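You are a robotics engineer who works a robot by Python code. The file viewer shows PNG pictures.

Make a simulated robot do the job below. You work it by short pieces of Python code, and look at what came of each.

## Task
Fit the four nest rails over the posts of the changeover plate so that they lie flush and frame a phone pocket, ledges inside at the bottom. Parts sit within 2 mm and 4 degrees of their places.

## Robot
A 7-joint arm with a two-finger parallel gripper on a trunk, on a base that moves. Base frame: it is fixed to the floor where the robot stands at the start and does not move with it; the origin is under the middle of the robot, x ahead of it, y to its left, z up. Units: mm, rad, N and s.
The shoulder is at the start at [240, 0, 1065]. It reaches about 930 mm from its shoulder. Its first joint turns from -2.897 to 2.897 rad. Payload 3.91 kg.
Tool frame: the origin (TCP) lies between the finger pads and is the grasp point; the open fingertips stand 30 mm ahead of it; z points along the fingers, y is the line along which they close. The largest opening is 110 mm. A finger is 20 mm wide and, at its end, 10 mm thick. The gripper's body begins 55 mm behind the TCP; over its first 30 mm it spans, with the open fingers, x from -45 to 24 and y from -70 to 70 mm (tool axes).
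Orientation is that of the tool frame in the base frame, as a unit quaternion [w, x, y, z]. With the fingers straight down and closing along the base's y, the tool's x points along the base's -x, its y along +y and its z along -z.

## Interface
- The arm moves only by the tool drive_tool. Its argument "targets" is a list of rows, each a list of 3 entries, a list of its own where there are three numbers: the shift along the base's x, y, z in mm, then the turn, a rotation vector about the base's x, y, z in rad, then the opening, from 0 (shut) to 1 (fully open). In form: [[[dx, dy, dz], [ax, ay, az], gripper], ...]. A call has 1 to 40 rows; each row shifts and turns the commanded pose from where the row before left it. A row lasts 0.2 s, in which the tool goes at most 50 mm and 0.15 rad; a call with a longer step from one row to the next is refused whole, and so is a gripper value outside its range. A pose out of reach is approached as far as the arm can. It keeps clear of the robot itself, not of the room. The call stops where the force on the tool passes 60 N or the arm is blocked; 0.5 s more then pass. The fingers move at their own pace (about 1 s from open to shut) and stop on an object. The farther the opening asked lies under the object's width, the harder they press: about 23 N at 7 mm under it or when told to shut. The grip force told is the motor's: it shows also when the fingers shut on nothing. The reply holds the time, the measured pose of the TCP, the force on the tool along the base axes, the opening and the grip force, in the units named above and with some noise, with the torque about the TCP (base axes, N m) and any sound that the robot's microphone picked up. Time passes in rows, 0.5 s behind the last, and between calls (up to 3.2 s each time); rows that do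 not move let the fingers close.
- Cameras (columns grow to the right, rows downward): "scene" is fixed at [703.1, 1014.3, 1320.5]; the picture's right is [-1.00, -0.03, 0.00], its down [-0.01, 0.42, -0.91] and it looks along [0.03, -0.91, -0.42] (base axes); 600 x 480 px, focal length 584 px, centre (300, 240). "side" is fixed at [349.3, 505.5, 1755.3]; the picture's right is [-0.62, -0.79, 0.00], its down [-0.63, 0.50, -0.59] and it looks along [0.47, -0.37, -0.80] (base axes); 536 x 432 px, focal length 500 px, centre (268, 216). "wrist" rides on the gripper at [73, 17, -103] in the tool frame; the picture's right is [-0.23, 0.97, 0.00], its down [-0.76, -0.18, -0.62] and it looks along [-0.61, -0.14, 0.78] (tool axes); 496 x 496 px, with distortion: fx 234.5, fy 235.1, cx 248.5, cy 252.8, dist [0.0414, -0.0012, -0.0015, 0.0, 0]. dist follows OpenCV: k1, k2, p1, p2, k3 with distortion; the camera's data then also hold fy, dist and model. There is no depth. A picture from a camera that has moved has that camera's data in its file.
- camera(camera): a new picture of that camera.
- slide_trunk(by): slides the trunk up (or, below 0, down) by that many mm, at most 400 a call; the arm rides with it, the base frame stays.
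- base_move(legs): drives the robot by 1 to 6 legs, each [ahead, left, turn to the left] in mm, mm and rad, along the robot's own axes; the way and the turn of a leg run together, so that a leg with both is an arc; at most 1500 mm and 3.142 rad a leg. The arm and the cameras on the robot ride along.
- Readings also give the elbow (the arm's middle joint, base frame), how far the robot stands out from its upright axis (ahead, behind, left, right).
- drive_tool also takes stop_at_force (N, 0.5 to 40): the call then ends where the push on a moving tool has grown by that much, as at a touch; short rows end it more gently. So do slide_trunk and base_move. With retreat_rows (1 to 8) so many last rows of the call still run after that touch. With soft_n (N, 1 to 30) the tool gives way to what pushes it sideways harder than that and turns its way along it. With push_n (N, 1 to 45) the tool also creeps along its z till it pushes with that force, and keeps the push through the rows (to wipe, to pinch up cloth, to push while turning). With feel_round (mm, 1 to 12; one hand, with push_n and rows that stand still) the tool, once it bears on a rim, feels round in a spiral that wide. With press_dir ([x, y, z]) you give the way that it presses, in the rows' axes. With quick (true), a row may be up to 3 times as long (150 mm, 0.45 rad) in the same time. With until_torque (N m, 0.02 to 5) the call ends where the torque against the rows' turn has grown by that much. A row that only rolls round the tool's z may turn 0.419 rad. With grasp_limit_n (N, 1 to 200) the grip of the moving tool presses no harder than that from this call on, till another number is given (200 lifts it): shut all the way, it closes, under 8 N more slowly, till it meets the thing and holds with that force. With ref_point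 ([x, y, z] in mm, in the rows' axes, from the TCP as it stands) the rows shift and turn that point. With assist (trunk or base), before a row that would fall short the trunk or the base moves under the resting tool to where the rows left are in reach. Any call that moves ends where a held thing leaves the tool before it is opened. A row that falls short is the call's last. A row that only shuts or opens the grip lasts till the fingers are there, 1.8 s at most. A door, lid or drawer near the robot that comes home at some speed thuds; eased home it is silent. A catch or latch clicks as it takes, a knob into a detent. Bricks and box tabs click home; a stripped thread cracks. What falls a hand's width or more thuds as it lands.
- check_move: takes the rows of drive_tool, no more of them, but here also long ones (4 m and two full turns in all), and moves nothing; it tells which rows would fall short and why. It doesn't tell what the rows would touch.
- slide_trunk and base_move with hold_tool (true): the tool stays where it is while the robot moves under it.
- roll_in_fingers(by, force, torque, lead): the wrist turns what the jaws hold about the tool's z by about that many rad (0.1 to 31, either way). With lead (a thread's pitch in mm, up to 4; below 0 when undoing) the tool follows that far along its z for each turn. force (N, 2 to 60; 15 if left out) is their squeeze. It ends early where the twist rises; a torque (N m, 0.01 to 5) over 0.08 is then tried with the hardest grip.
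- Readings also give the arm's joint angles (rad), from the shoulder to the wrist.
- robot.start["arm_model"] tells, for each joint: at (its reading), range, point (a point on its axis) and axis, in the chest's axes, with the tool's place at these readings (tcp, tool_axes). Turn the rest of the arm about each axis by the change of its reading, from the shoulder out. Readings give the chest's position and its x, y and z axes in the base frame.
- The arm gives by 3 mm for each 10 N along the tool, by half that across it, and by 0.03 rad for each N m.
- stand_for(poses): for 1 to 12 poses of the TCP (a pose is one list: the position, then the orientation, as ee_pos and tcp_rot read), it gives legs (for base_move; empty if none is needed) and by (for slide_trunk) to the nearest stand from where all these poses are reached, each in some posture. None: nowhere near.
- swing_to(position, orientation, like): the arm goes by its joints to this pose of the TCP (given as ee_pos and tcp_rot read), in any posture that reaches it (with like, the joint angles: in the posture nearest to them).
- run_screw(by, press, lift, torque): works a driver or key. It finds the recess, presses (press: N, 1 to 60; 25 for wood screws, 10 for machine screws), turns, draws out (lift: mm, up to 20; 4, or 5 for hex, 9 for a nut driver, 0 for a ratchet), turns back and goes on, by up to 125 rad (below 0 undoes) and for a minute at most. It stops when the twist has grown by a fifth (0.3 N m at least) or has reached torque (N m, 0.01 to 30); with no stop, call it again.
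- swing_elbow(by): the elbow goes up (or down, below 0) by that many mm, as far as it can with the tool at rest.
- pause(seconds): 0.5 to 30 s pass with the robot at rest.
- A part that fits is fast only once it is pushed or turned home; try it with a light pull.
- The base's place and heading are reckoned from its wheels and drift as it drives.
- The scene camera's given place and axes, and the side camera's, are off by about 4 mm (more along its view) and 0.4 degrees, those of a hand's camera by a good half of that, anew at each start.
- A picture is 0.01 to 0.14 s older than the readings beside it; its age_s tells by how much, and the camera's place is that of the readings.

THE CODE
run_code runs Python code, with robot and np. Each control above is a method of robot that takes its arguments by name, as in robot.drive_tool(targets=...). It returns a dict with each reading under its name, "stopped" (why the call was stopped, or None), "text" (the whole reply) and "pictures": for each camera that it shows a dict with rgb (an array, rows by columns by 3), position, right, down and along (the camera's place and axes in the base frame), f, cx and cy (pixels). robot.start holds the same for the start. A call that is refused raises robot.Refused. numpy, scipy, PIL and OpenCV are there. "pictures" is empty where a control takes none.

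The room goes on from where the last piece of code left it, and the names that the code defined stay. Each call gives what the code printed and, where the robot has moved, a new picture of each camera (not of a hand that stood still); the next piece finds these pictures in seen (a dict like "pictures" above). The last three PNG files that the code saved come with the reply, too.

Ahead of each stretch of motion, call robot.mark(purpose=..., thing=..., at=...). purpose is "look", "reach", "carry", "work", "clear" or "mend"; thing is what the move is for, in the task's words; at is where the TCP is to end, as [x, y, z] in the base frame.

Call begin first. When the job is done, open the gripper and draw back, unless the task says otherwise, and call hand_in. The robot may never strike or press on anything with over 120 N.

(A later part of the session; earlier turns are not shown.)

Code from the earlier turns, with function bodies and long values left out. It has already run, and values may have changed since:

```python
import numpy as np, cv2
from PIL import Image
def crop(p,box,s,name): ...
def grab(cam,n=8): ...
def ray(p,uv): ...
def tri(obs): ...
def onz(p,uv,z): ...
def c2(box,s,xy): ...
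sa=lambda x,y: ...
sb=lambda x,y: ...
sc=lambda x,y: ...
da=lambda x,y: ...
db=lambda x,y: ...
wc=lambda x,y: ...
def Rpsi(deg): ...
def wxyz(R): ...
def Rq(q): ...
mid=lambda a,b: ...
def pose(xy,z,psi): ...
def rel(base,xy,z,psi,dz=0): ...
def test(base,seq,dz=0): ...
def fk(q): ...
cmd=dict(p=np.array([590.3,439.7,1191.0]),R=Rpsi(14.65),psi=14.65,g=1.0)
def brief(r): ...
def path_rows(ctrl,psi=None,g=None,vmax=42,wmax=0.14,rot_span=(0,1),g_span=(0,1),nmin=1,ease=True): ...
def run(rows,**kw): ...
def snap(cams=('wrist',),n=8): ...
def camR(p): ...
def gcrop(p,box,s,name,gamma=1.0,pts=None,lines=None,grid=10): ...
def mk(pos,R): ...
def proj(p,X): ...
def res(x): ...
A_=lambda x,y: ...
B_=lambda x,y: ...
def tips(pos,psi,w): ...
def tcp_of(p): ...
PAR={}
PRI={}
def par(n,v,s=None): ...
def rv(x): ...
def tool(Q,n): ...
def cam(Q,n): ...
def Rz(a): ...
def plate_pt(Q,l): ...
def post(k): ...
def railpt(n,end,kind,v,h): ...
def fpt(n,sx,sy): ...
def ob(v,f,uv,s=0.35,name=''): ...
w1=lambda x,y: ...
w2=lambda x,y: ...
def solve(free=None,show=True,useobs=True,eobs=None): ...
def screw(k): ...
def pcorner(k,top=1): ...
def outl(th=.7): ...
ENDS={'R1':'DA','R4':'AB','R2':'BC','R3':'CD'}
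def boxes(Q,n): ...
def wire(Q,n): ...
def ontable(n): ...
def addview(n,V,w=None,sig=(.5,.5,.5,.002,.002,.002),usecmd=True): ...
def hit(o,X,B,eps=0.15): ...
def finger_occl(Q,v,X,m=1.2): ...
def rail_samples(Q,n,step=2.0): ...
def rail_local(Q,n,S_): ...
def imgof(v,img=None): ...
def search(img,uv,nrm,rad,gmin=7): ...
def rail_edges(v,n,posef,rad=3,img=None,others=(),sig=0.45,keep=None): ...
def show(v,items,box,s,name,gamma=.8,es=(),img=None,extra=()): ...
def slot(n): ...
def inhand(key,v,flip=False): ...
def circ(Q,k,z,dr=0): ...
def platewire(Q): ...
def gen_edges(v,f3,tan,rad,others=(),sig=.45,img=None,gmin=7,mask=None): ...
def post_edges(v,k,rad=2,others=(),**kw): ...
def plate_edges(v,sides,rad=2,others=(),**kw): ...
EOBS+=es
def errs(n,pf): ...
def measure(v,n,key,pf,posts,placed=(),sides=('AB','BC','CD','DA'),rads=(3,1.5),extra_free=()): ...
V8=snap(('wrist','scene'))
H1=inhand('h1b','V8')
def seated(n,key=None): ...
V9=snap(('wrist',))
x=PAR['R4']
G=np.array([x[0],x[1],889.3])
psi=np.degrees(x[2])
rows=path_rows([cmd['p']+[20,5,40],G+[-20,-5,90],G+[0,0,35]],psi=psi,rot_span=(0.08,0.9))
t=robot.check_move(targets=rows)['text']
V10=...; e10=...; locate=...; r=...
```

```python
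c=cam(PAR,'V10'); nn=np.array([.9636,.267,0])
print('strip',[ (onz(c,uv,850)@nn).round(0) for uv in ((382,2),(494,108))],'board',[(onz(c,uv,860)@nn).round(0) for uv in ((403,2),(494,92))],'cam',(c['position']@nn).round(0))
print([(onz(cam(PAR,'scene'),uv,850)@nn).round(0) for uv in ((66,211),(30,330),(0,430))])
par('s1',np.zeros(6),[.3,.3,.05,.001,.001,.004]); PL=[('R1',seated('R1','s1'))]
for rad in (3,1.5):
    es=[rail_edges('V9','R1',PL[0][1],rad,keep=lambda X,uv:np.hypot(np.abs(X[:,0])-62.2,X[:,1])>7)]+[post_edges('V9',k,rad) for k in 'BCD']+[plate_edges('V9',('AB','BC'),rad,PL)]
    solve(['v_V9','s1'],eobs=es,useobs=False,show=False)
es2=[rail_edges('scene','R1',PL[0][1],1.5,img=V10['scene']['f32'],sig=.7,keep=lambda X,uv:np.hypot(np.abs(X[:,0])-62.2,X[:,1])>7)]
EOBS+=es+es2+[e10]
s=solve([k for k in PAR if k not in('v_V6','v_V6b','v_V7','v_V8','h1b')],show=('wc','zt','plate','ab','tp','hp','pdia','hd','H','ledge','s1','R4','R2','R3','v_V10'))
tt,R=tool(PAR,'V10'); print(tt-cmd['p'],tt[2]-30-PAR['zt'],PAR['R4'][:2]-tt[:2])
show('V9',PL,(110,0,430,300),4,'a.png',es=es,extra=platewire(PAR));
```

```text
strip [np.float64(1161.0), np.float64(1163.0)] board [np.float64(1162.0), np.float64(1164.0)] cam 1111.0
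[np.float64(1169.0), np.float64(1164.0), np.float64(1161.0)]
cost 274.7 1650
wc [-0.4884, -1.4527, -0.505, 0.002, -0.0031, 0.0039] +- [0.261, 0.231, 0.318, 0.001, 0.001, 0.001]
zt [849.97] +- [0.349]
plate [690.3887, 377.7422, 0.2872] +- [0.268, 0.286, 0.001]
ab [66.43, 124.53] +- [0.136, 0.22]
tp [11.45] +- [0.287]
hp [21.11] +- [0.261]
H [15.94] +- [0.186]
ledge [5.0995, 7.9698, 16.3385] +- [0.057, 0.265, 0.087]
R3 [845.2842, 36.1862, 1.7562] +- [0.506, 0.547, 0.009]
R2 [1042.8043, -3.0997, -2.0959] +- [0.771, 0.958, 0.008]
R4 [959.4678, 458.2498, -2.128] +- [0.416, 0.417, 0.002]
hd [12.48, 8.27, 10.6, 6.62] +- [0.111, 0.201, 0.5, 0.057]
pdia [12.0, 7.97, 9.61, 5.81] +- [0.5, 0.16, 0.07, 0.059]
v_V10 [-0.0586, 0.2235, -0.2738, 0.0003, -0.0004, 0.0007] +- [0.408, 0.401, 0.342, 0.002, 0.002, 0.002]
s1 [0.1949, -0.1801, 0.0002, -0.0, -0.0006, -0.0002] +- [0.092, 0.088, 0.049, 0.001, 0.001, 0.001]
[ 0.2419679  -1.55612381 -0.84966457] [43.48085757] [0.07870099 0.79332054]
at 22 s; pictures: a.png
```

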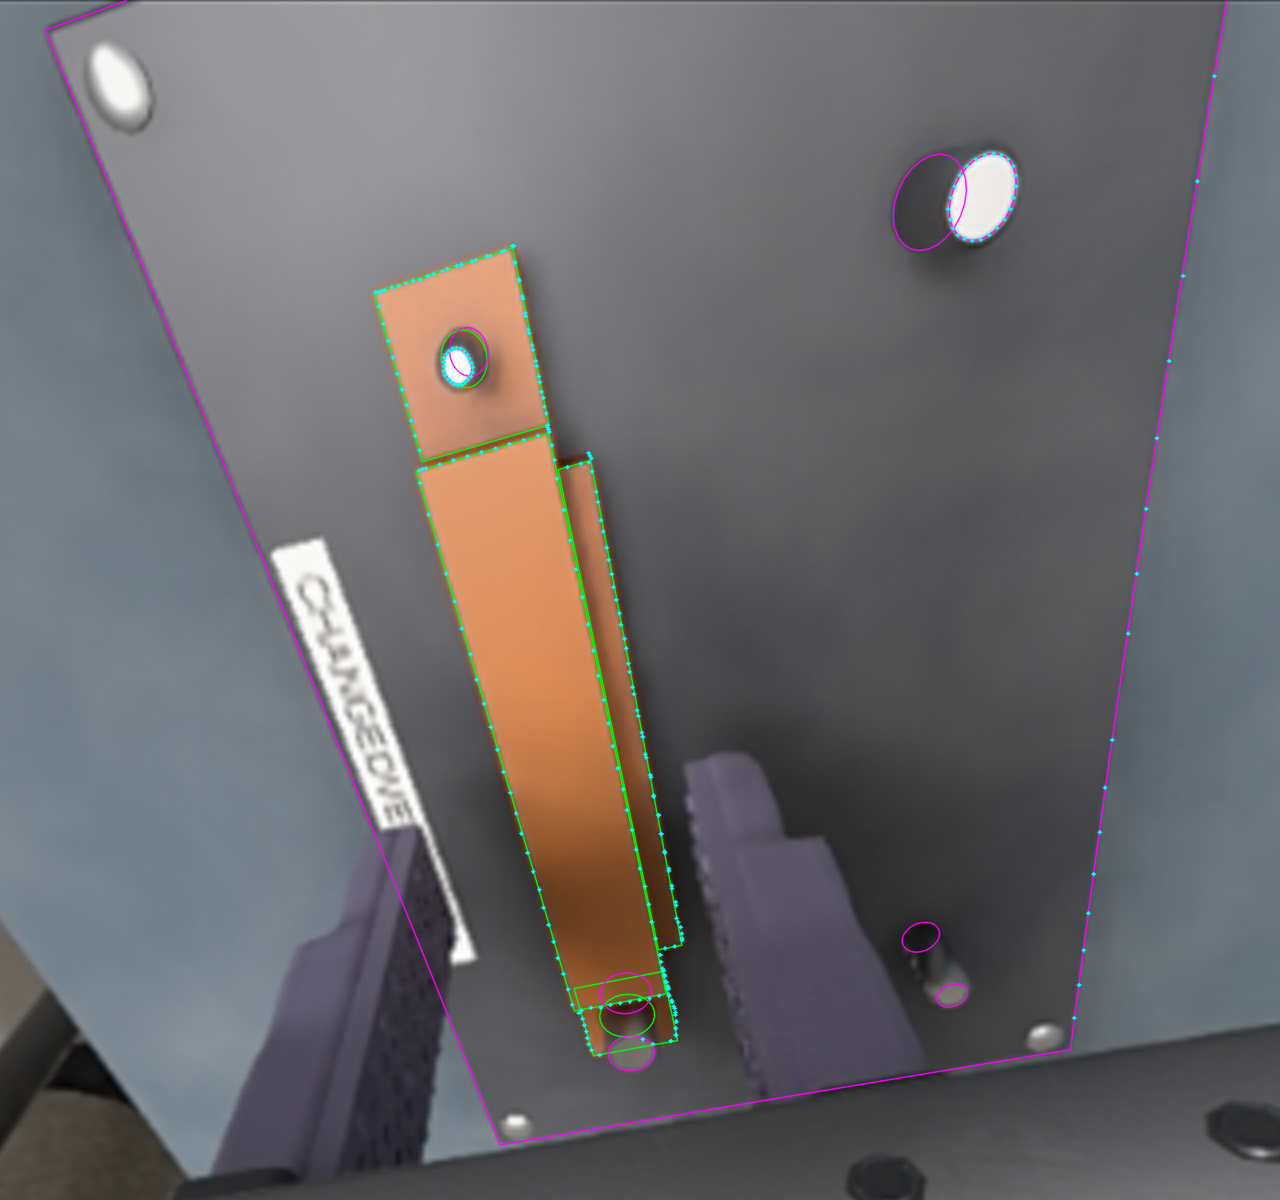

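```python
G=cmd['p']+[0.1,0.4,-34.4]
r=run(path_rows([G],psi=np.degrees(PAR['R4'][2]),vmax=18))
V11=snap(('wrist',)); addview('V11',V11); e11=locate('V11','R4',(4,1.5))
h=tool(PAR,'V11')[0][2]-30-PAR['zt'][0]
if 8.5<h<10.3:
    r=run([[[0,0,0],[0,0,0],0.0]]); V12=snap(('wrist',)); addview('V12',V12)
    par('h4',[0,0,39,0,0,0],[2,.5,1,.02,.02,.02])
    for rad in (4,1.5):
        e=rail_edges('V12','R4',inhand('h4','V12'),rad); solve(['h4'],eobs=[e],useobs=False,show=rad<2)
    show('V12',[('R4',inhand('h4','V12'))],(180,100,330,290),6,'a.png',es=[e])
```

```text
t 23.5 stop None | ee [959.6, 458.8, 889.7] cmd [959.2 459.4 889.9] psi -121.93 roterr [-0.26 -0.01 -0.02] | F [-0.3, 0.6, -0.5] T [0.01, 0.01, 0.02] | w 39.8 0.1 | q [0.332, 1.724, -1.742, 1.096, -1.358, 1.494, -0.012] elbow [738.5, 174.9, 1112.3] trunk [-580.0, 102.0]
cost 33.7 181
R4 [959.1648, 457.9943, -2.1287] +- [0.507, 0.505, 0.002]
v_V11 [0.0, 0.0, -0.7238, 0.0004, -0.0008, 0.0] +- [0.5, 0.5, 0.216, 0.002, 0.002, 0.002]
n 172 rms 0.44 tool-cmd [ 0.45 -0.62 -1.36] tip over table [8.57] rail-tool [-0.54 -0.8 ] angle -121.96
t 24.2 stop None | ee [960.0, 460.4, 888.8] cmd [959.2 459.4 889.9] psi -121.93 roterr [-0.26 -0.01 -0.02] | F [0.0, 0.2, 0.8] T [0.02, -0.04, 0.0] | w 18.9 23.0 | q [0.33, 1.724, -1.742, 1.094, -1.358, 1.494, -0.012] elbow [737.1, 176.1, 1112.9] trunk [-580.0, 102.0]
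cost 17.1 121
h4 [-1.7181, -0.1386, 38.638, 0.0092, 0.0005, -0.0009] +- [0.244, 0.153, 0.427, 0.012, 0.005, 0.002]
at 24 s; pictures: scene, wrist, side, a.png
```

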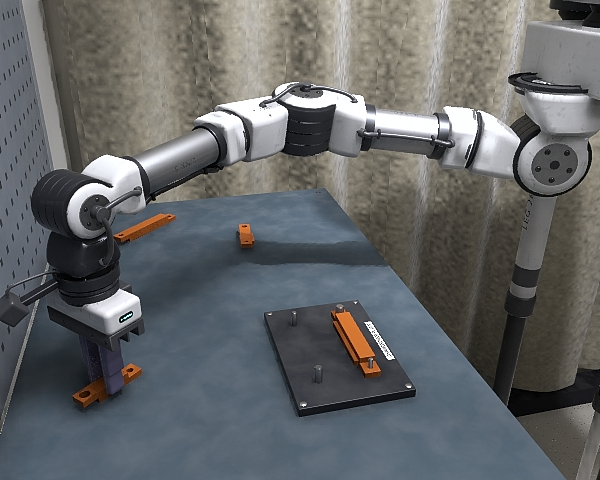

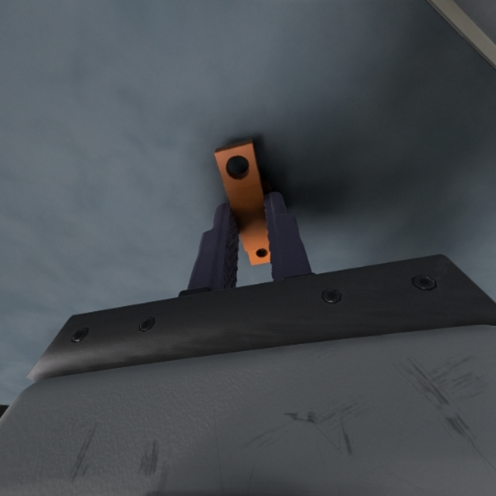

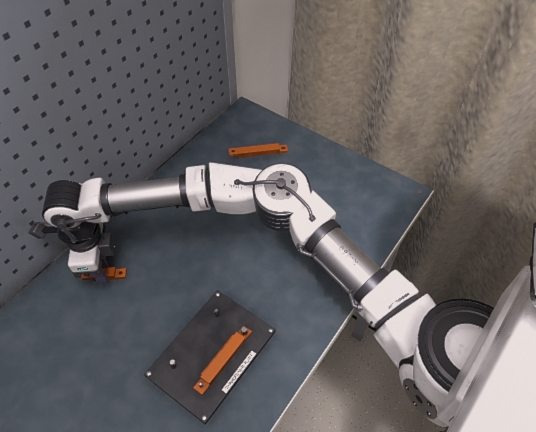

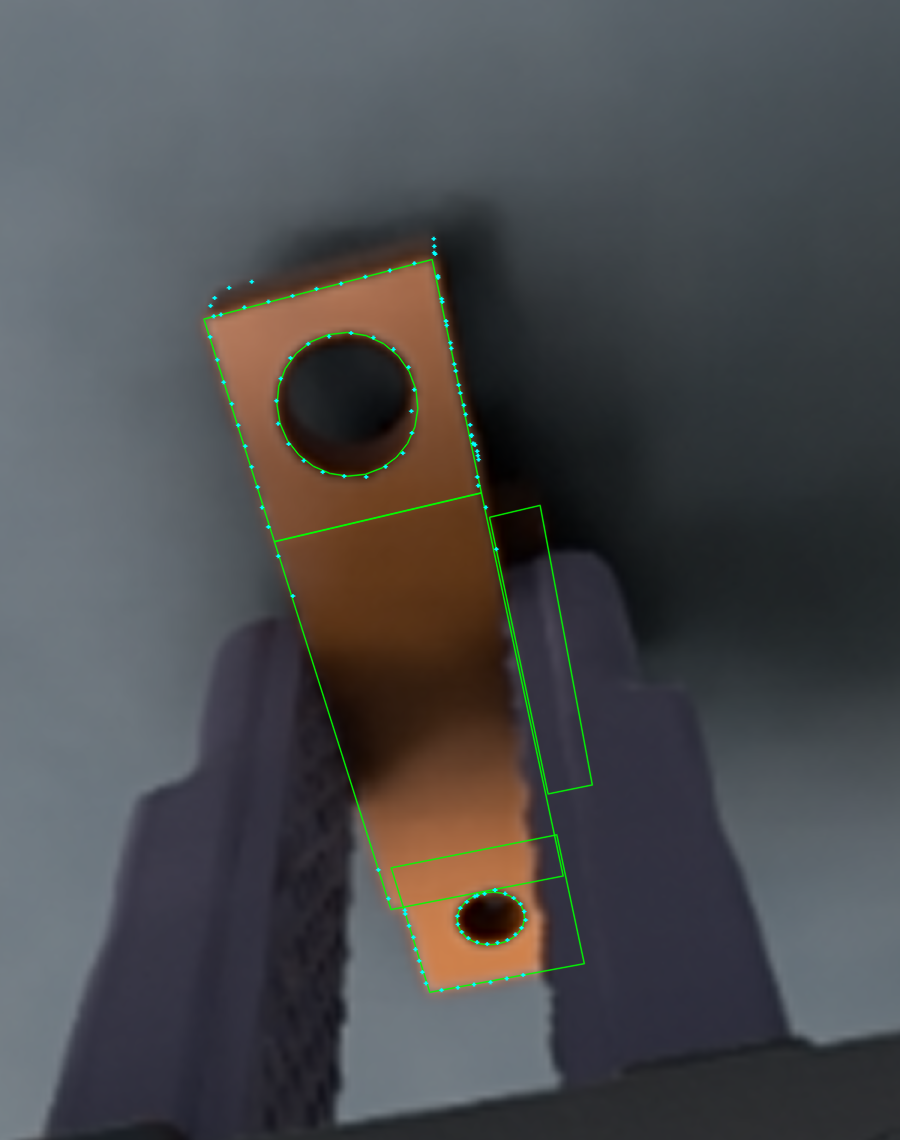

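```python
def tcp_for(n,key,gap,turns=0):
    c,a=slot(n); x=PAR[key]; psi=a+np.degrees(x[5])+360*turns
    return c+[0,0,gap]-Rpsi(psi).apply(x[:3]),psi
T,psi=tcp_for('R4','h4',4.5); print(T,psi)
robot.mark(purpose="carry",thing="second nest rail (short, one high and one low lap)",at=(T-[0,0,25]).tolist())
rows=path_rows([cmd['p']+[0,0,70],cmd['p']+[-60,-30,100],T+[0,0,70],T+[0,0,45],T],psi=psi,rot_span=(0.06,0.92))
t=robot.check_move(targets=rows)['text']; print(len(rows),t,np.round([x[0] for x in rows[-3:]],1))
if 'every row' in t:
    r=run(rows); V13=snap(('wrist','scene')); addview('V13',V13); H=inhand('h4','V13')
    PRI['h4']=(PAR['h4'].copy(),np.array([.4,.2,.3,.006,.006,.003]))
    es=measure('V13','R4','h4',H,'CD',placed=PL,sides=('AB','DA'),rads=(4,2,1.5)); d,dR=errs('R4',H)
    b=(212,135,272,195);b2=(232,220,292,280)
    Image.fromarray(np.vstack([np.hstack([gcrop(V13['wrist'],q,10,None,.7),show('V13',[('R4',H)],q,10,None,.7,extra=platewire(PAR)[4:8])]) for q in (b,b2)])).save('b.png')
    show('V13',[('R4',H)]+PL,(130,60,496,300),4,'a.png',es=es,extra=platewire(PAR)[4:])
```

```text
[706.33587277 317.67638785 925.66881497] 16.401839305859546
20 every row is in reach [[-13.7  -7.9  -7.4]
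 [-11.6  -6.7 -17.4]
 [ -1.6  -0.9 -20.2]]
t 28.6 stop None | ee [706.1, 316.5, 924.1] cmd [706.3 317.7 925.7] psi 16.4 roterr [ 0.02 -0.11 -0.08] | F [-0.2, 0.1, -0.3] T [0.01, -0.03, 0.01] | w 18.9 23.2 | q [0.981, 1.672, -1.424, 2.279, -1.401, 1.616, -1.859] elbow [673.4, -42.9, 1105.8] trunk [-580.0, 102.0]
cost 71.2 390
v_V13 [-0.2671, -0.2666, -0.643, -0.0006, 0.0013, -0.0005] +- [0.112, 0.127, 0.192, 0.002, 0.001, 0.001]
h4 [-1.6169, -0.0315, 38.483, 0.0105, 0.0006, -0.0008] +- [0.122, 0.078, 0.215, 0.005, 0.003, 0.002]
[(128, 0.48), (24, 0.21), (24, 0.64), (19, 0.97), (183, 0.29)]
tool-cmd [-0.59 -0.81 -1.81]
post top - hole mouth [[0.71, 0.69, -10.82], [0.69, 0.76, -2.84]] centre [ 0.69  0.77 -2.85] dR deg [ 0.64  0.17 -0.01]
at 29 s; pictures: scene, wrist, side, b.png, a.png
```

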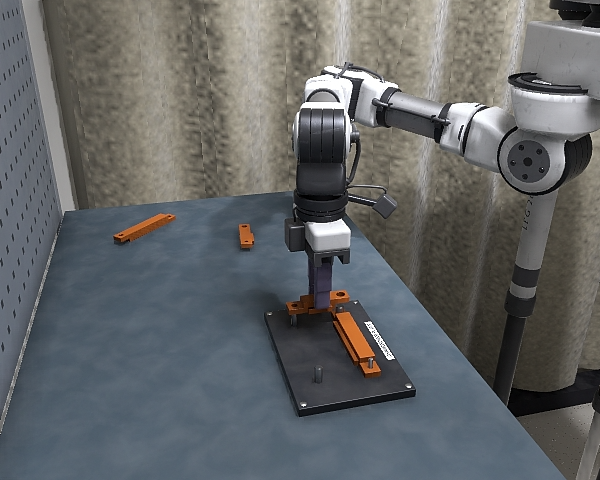

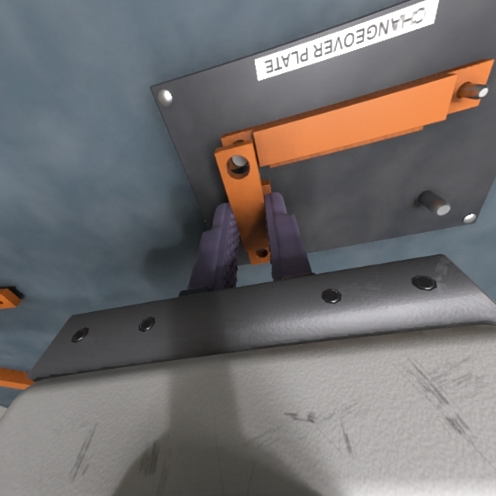

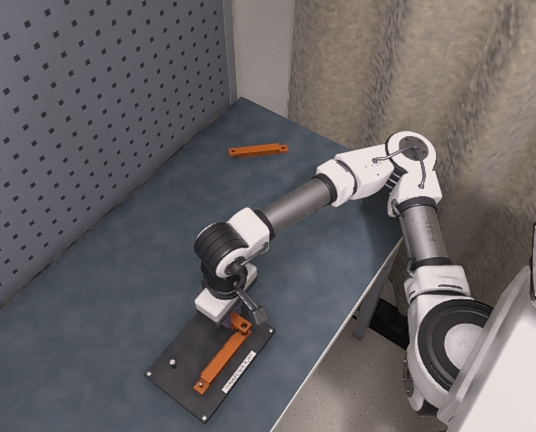

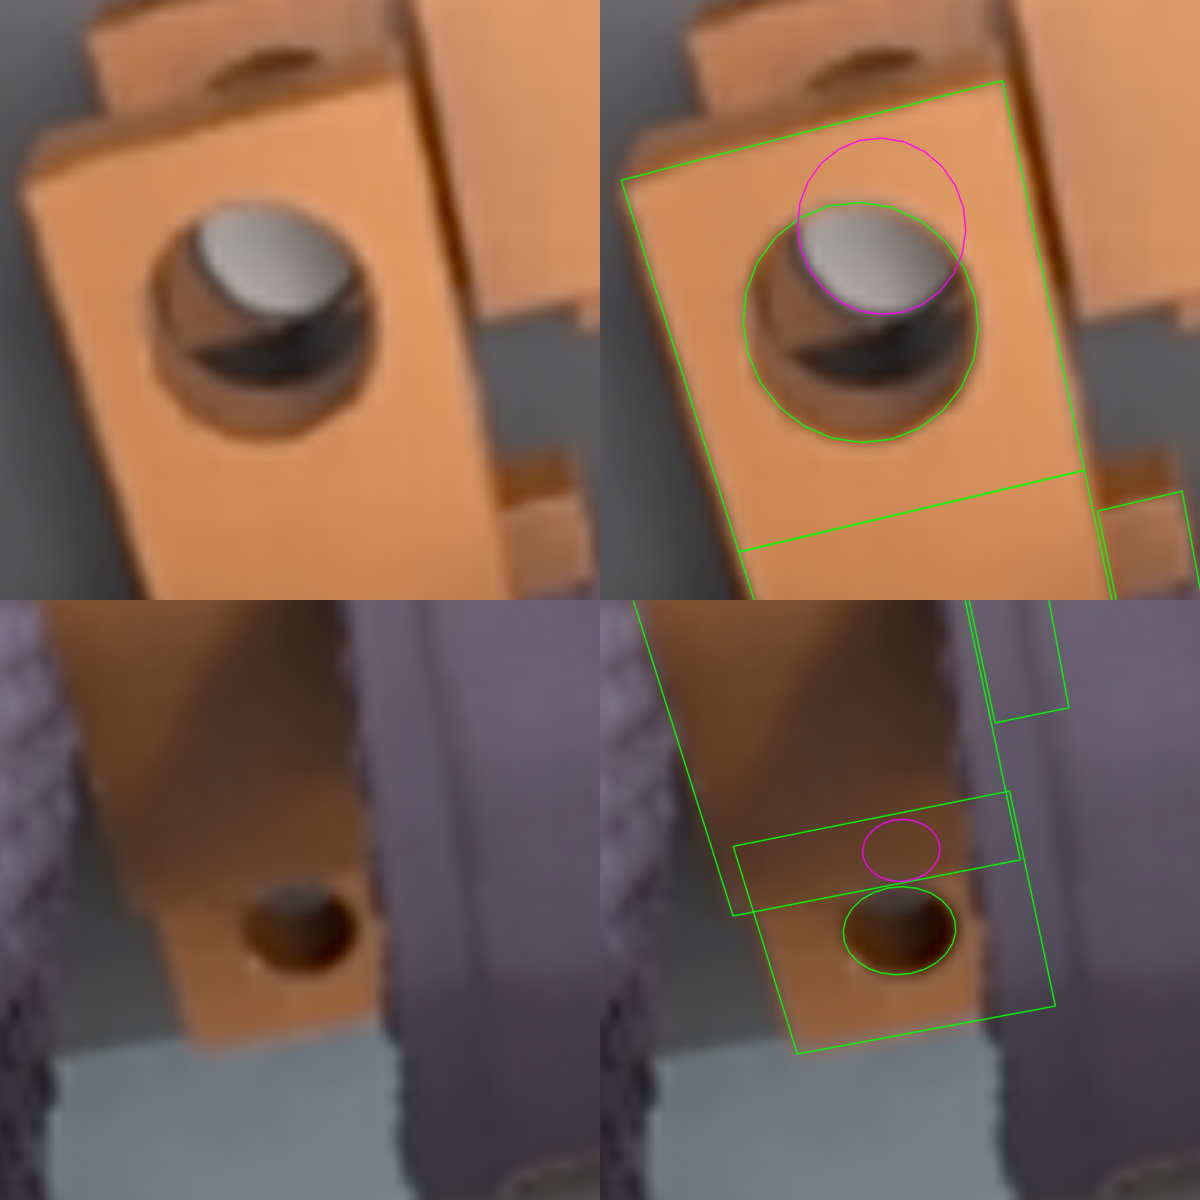

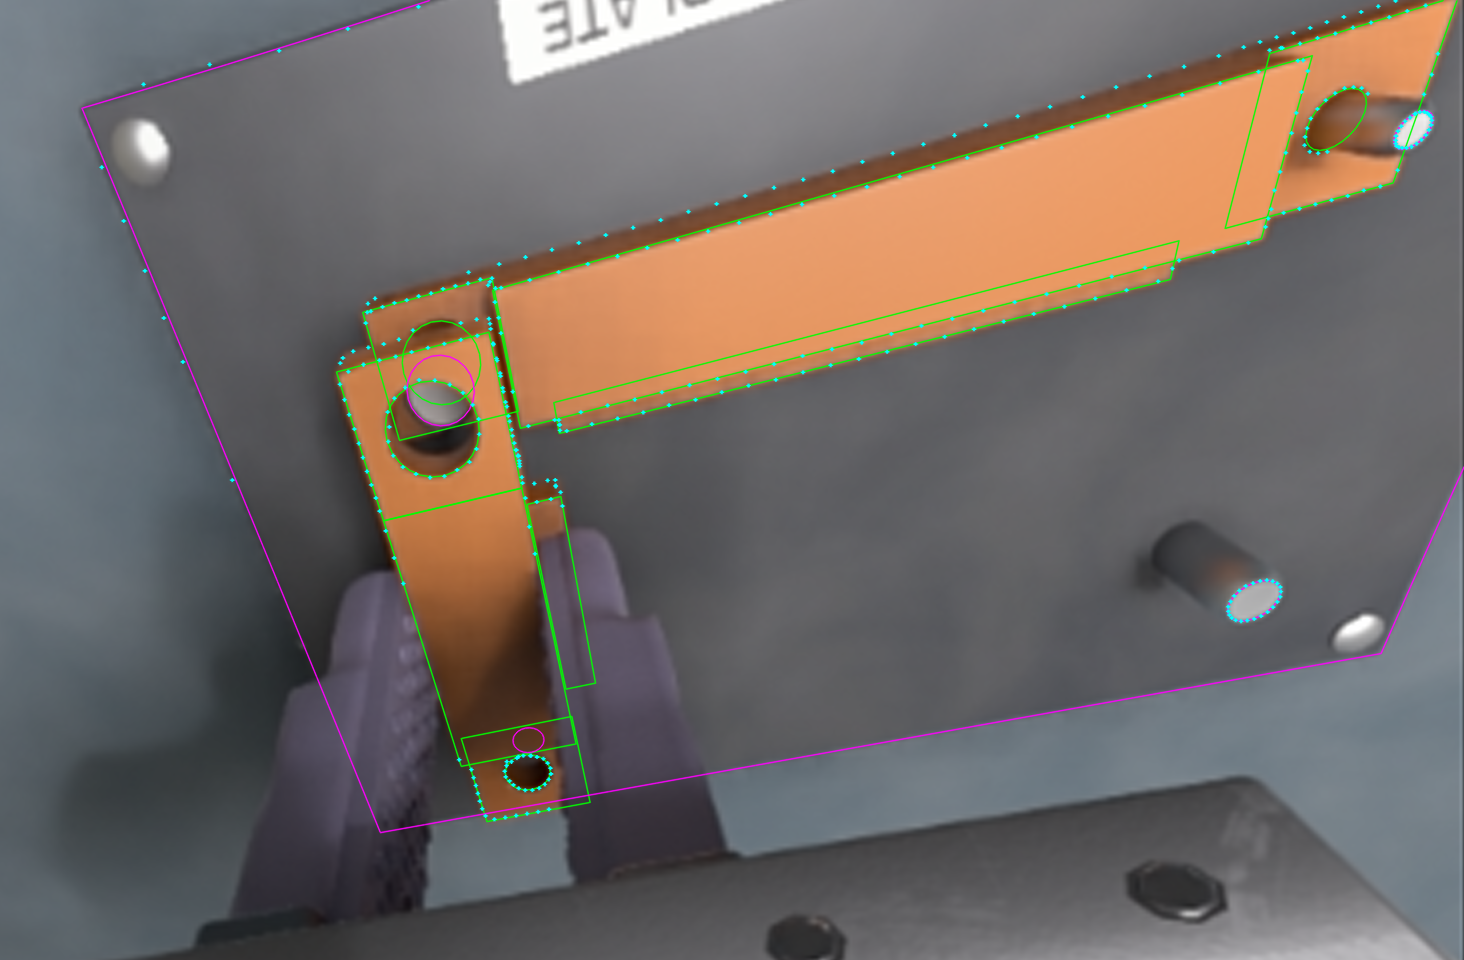

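```python
def down_rows(dx,dy,first,da=0.0):
    return [[[float(dx),float(dy),-float(first)],[0,0,float(da)],0.0]]+[[[0,0,-1.3],[0,0,0],0.0]]*3+[[[0,0,-2.5],[0,0,0],0.0]]*7+[[[0,0,-1.5],[0,0,0],0.0]]*4
r=run(down_rows(0.7,0.55,1.0),stop_at_force=8)
V14=snap(('wrist','scene')); zz=(tcp_of(V14['wrist'])[0][2]+r['ee_pos'][2])/2; print(zz)
if r['stopped']: cmd['p'][2]=zz
V14['cmd']=dict(cmd); addview('V14',V14,sig=(.6,.6,1,.002,.002,.002))
par('h4b',PAR['h4'],[.5,.2,.7,.02,.02,.005]); H=inhand('h4b','V14')
es=measure('V14','R4','h4b',H,'AC',placed=PL,sides=('AB','DA'),rads=(4,2,1.5)); d,dR=errs('R4',H)
Image.fromarray(np.hstack([gcrop(V14['scene'],(275,280,375,360),8,None,.8),show('scene',[('R4',seated('R4'))],(275,280,375,360),8,None,img=V14['scene']['f32'])])).save('a.png')
gcrop(V14['wrist'],(190,120,330,290),6,'b.png',.7);
```

```text
t 31.4 stop stopped in row 11: the force on the tool changed by as much as was asked; the commanded pose now lies on the row's line, as far along as the tool got | ee [705.9, 318.5, 907.4] cmd [707.  318.2 897.3] psi 16.4 roterr [ 0.02 -0.11 -0.08] | F [-1.3, -1.2, 0.1] T [0.0, 0.0, -0.02] | w 18.9 22.7 | q [0.977, 1.655, -1.464, 2.285, -1.44, 1.595, -1.855] elbow [673.1, -41.8, 1101.0] trunk [-580.0, 102.0]
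907.6179832428156
cost 129.0 339
v_V14 [0.348, -0.1235, 0.305, 0.0004, 0.0012, -0.0002] +- [0.096, 0.119, 0.193, 0.002, 0.002, 0.001]
h4b [-1.5681, -0.0954, 38.49, 0.0124, 0.0106, -0.0016] +- [0.179, 0.105, 0.321, 0.009, 0.004, 0.002]
[(123, 1.03), (0, 0), (24, 0.21), (17, 0.97), (163, 0.31)]
tool-cmd [-0.58 -0.3   0.31]
post top - hole mouth [[-0.02, -0.37, 4.78], [0.03, -0.23, 13.45]] centre [ 0.03 -0.24 13.1 ] dR deg [ 0.87 -0.38  0.01]
at 31 s; pictures: scene, wrist, side, a.png, b.png
```

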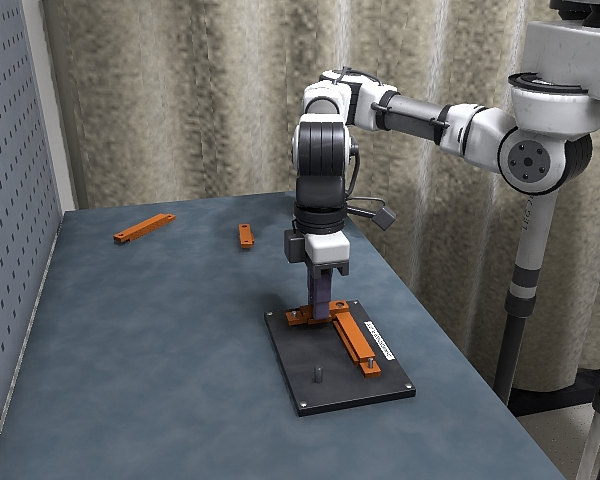

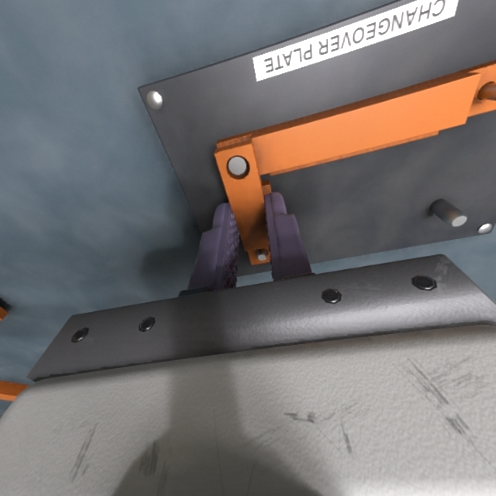

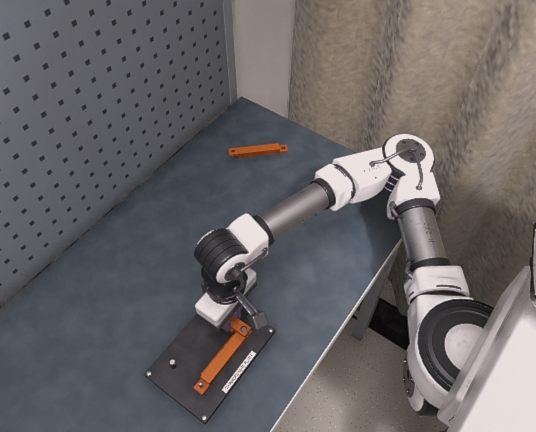

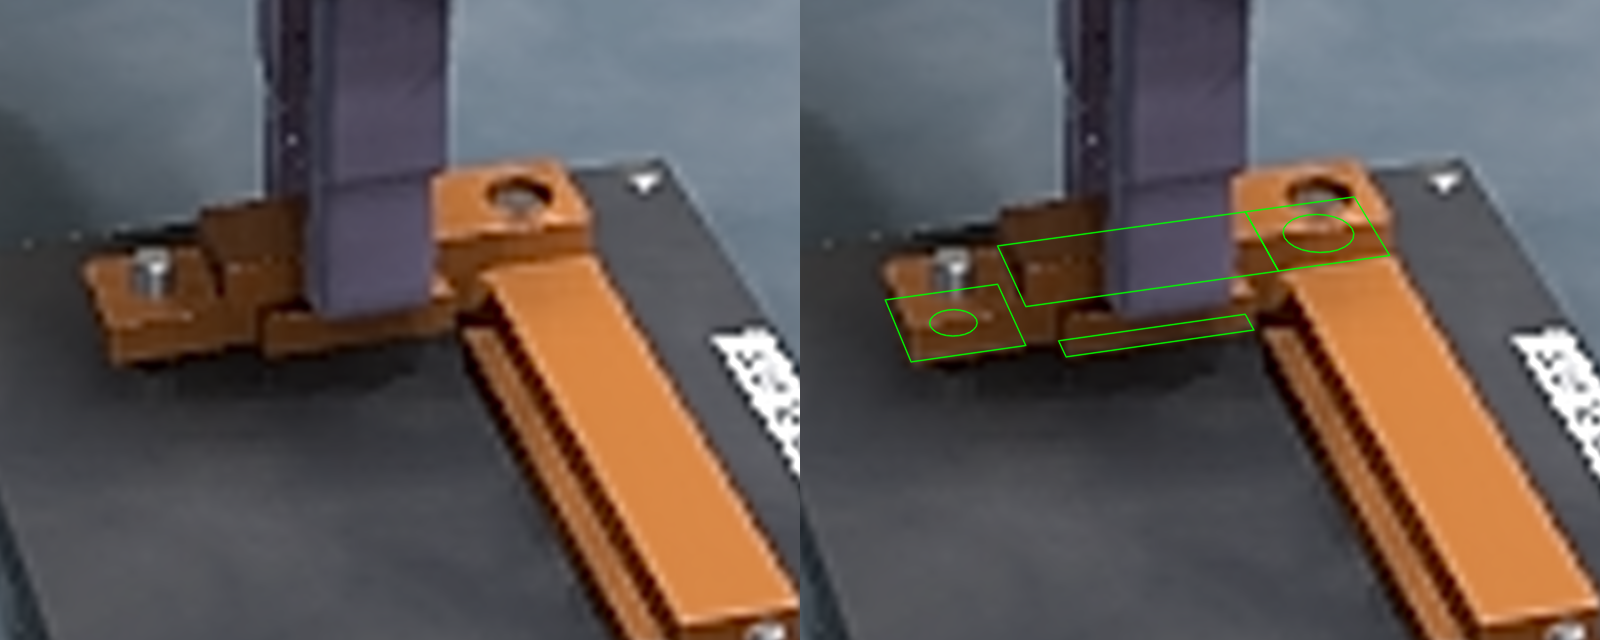

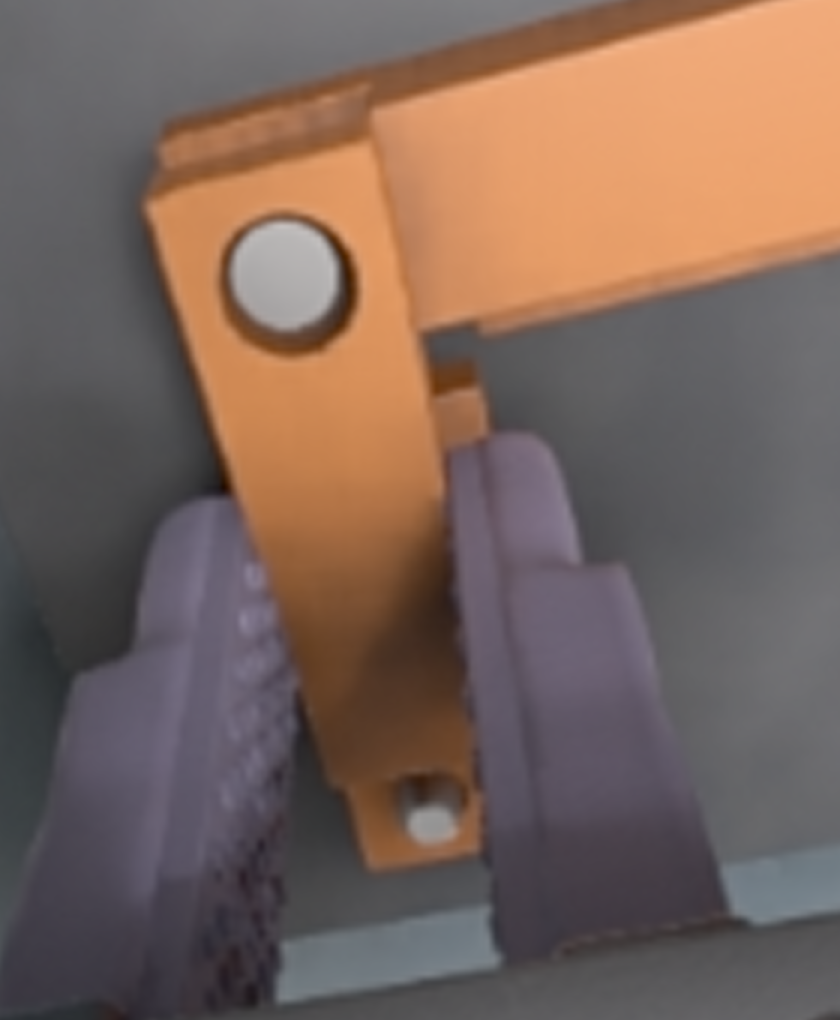

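```python
a=PAR['plate'][2]; eu=np.array([np.cos(a),np.sin(a),0]); ev=np.array([-np.sin(a),np.cos(a),0])
robot.mark(purpose="work",thing="second nest rail (press home)",at=(cmd['p']-[0,0,8]).tolist())
sh=-1.0*ev+0.3*eu
rows=[[(sh+[0,0,0.2]).tolist(),[0,0,0],0.0],[[0,0,-0.5],[0,0,0],0.0]]+[[[0,0,-1.5],[0,0,0],0.0]]*8
r=run(rows,stop_at_force=9)
V15=snap(('wrist','scene')); zz=(tcp_of(V15['wrist'])[0][2]+r['ee_pos'][2])/2; print(zz)
if r['stopped']: cmd['p'][2]=zz
V15['cmd']=dict(cmd); addview('V15',V15,sig=(.6,.6,1,.002,.002,.002)); H=inhand('h4b','V15')
es=measure('V15','R4','h4b',H,'AC',placed=PL,sides=('AB','DA'),rads=(4,2,1.5)); d,dR=errs('R4',H)
Image.fromarray(np.hstack([gcrop(V15['scene'],(275,280,375,360),8,None,.8),show('scene',[('R4',seated('R4'))],(275,280,375,360),8,None,img=V15['scene']['f32'])])).save('a.png')
gcrop(V15['wrist'],(190,120,330,290),6,'b.png',.7);
```

```text
t 34.2 stop stopped in row 10: the force on the tool changed by as much as was asked; the commanded pose now lies on the row's line, as far along as the tool got | ee [706.5, 317.6, 900.7] cmd [707.6 317.4 895.3] psi 16.4 roterr [ 0.28 -0.31  0.04] | F [-1.4, -0.8, 0.9] T [0.0, 0.01, 0.01] | w 18.9 23.6 | q [0.981, 1.646, -1.484, 2.29, -1.463, 1.583, -1.857] elbow [671.1, -44.0, 1099.2] trunk [-580.0, 102.0]
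900.2059063456074
cost 119.9 317
v_V15 [-0.0703, 0.1004, -0.169, -0.0001, 0.0005, -0.0008] +- [0.077, 0.07, 0.175, 0.001, 0.002, 0.001]
h4b [-0.993, -0.0335, 37.5945, 0.0131, 0.0124, 0.0019] +- [0.188, 0.114, 0.341, 0.009, 0.005, 0.002]
[(117, 0.78), (24, 1.09), (24, 0.23), (17, 1.03), (123, 0.26)]
tool-cmd [-1.02 -0.1  -0.17]
post top - hole mouth [[0.29, 0.19, 11.89], [0.26, 0.49, 20.3]] centre [ 0.29  0.39 20.08] dR deg [ 0.71 -0.19  0.17]
at 34 s; pictures: scene, wrist, side, a.png, b.png
```

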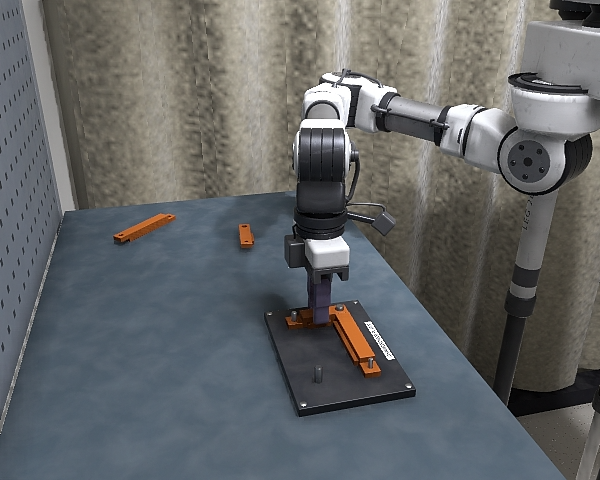

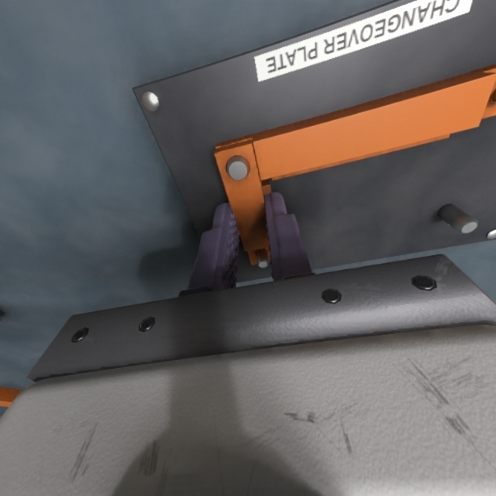

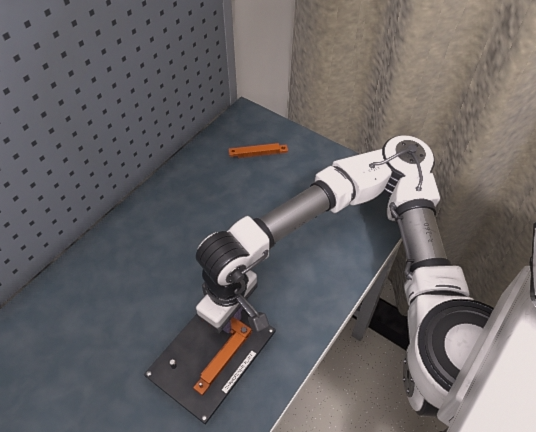

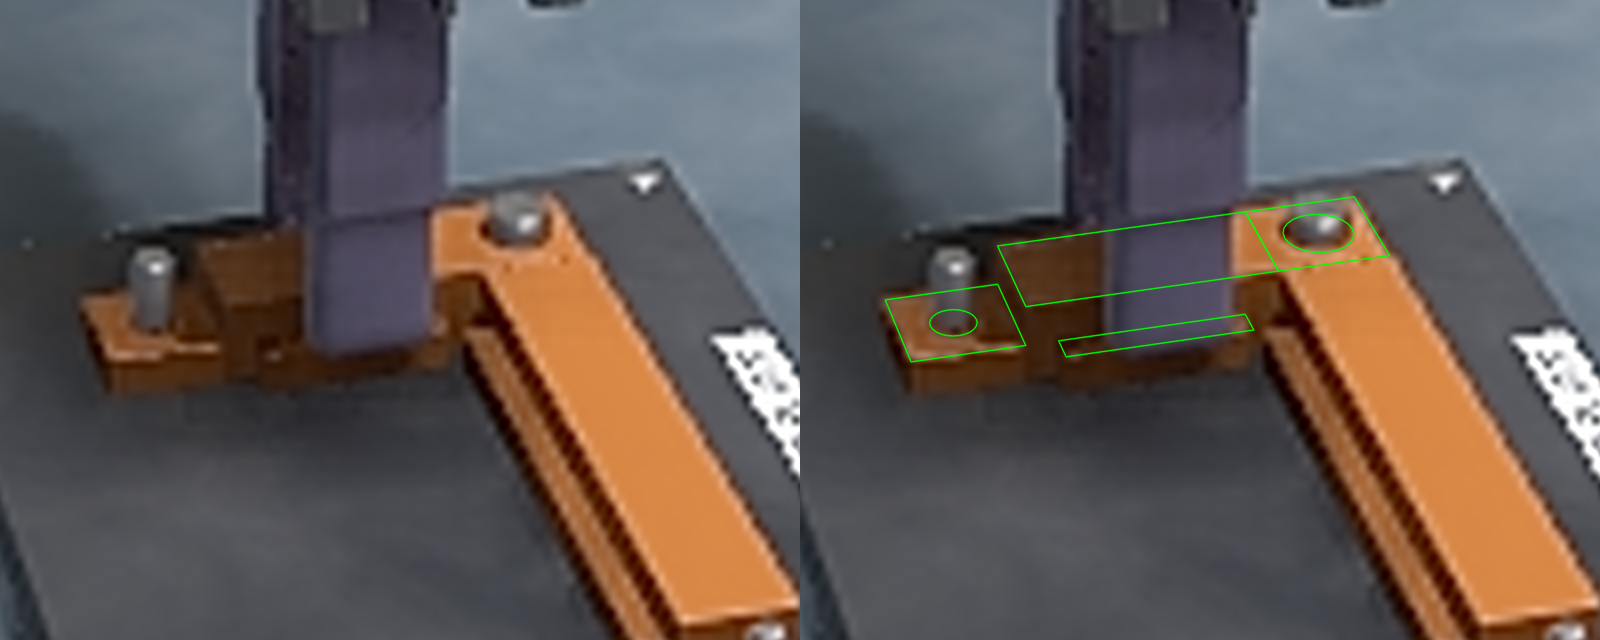

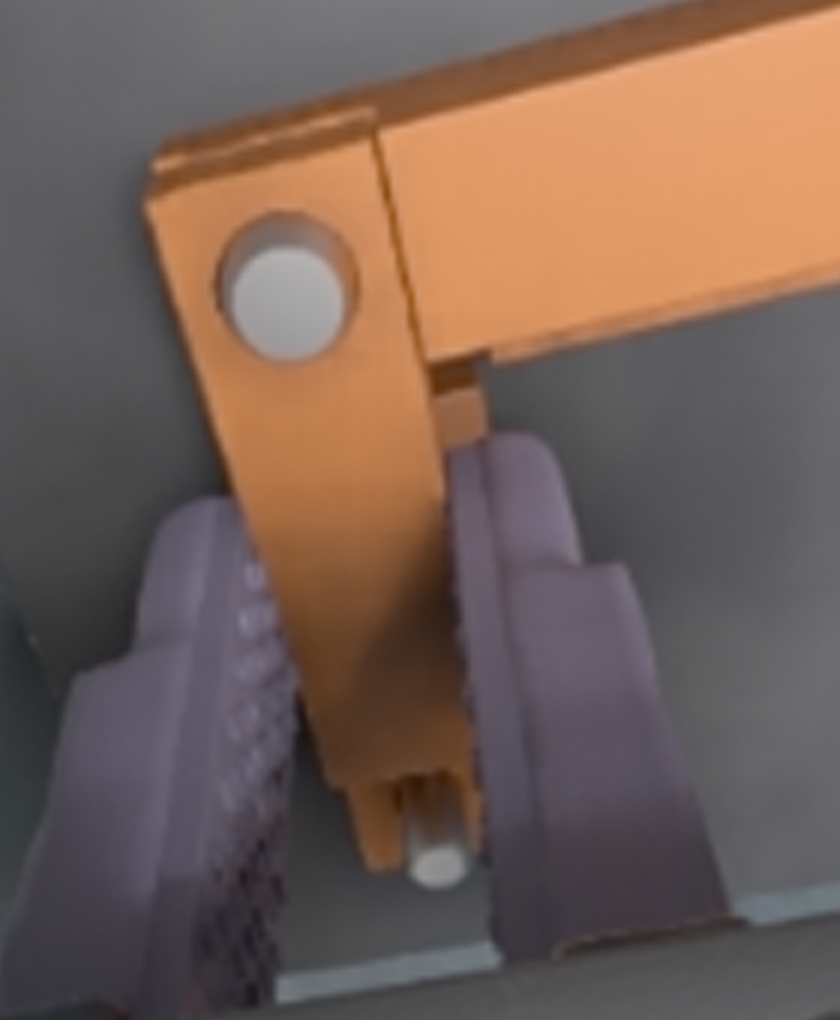

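```python
robot.mark(purpose="clear",thing="second nest rail",at=(cmd['p']+[0,0,30]).tolist())
r=run([[[0,0,0],[0,0,0],0.36],[[0,0,12.0],[0,0,0],0.36],[[0,0,18.0],[0,0,0],0.36]])
V16=snap(('wrist',)); addview('V16',V16)
x=PAR['R2']; G=np.array([x[0],x[1],890]); psi=np.degrees(x[2])
robot.mark(purpose="reach",thing="third nest rail (long, one high and one low lap)",at=G.tolist())
rows=path_rows([cmd['p']+[15,-15,40],G+[-20,20,90],G+[0,0,35]],psi=psi,rot_span=(0.04,0.95))
t=robot.check_move(targets=rows)['text']; print(len(rows),t)
if 'every row' in t:
    r=run(rows); V17=snap(('wrist','scene','side')); addview('V17',V17)
    e17=locate('V17','R2')
    show('V17',[('R2',ontable('R2'))],(170,30,330,280),4,'a.png',es=[e17])
    gcrop(V17['scene'],(265,290,395,390),9,'b.png',.8)
```

```text
t 35.6 stop None | ee [707.1, 315.7, 928.8] cmd [707.6 317.4 930.2] psi 16.4 roterr [0.45 0.07 0.04] | F [0.0, -0.2, -1.1] T [0.0, 0.0, 0.0] | w 40.3 0.2 | q [0.983, 1.677, -1.412, 2.271, -1.384, 1.618, -1.869] elbow [666.7, -44.4, 1108.2] trunk [-580.0, 102.0]
20 every row is in reach
t 40.2 stop None | ee [1043.4, -4.0, 923.7] cmd [1042.8   -3.1  925. ] psi -120.08 roterr [ 0.21 -0.14  0.34] | F [-0.2, 0.3, 0.0] T [-0.02, 0.01, 0.02] | w 40.3 0.0 | q [0.918, 1.695, -1.627, 0.812, -1.44, 1.614, -0.899] elbow [681.1, -24.5, 1107.4] trunk [-580.0, 102.0]
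cost 28.7 240
R2 [1042.2206, -1.9964, -2.0775] +- [0.515, 0.515, 0.002]
v_V17 [0.0, -0.0, -0.1415, -0.0012, -0.0001, -0.0] +- [0.5, 0.5, 0.201, 0.002, 0.002, 0.002]
n 231 rms 0.35 tool-cmd [-0.04 -0.63 -0.83] tip over table [44.2] rail-tool [-0.54  1.73] angle -119.03
at 40 s; pictures: scene, wrist, side, a.png, b.png
```

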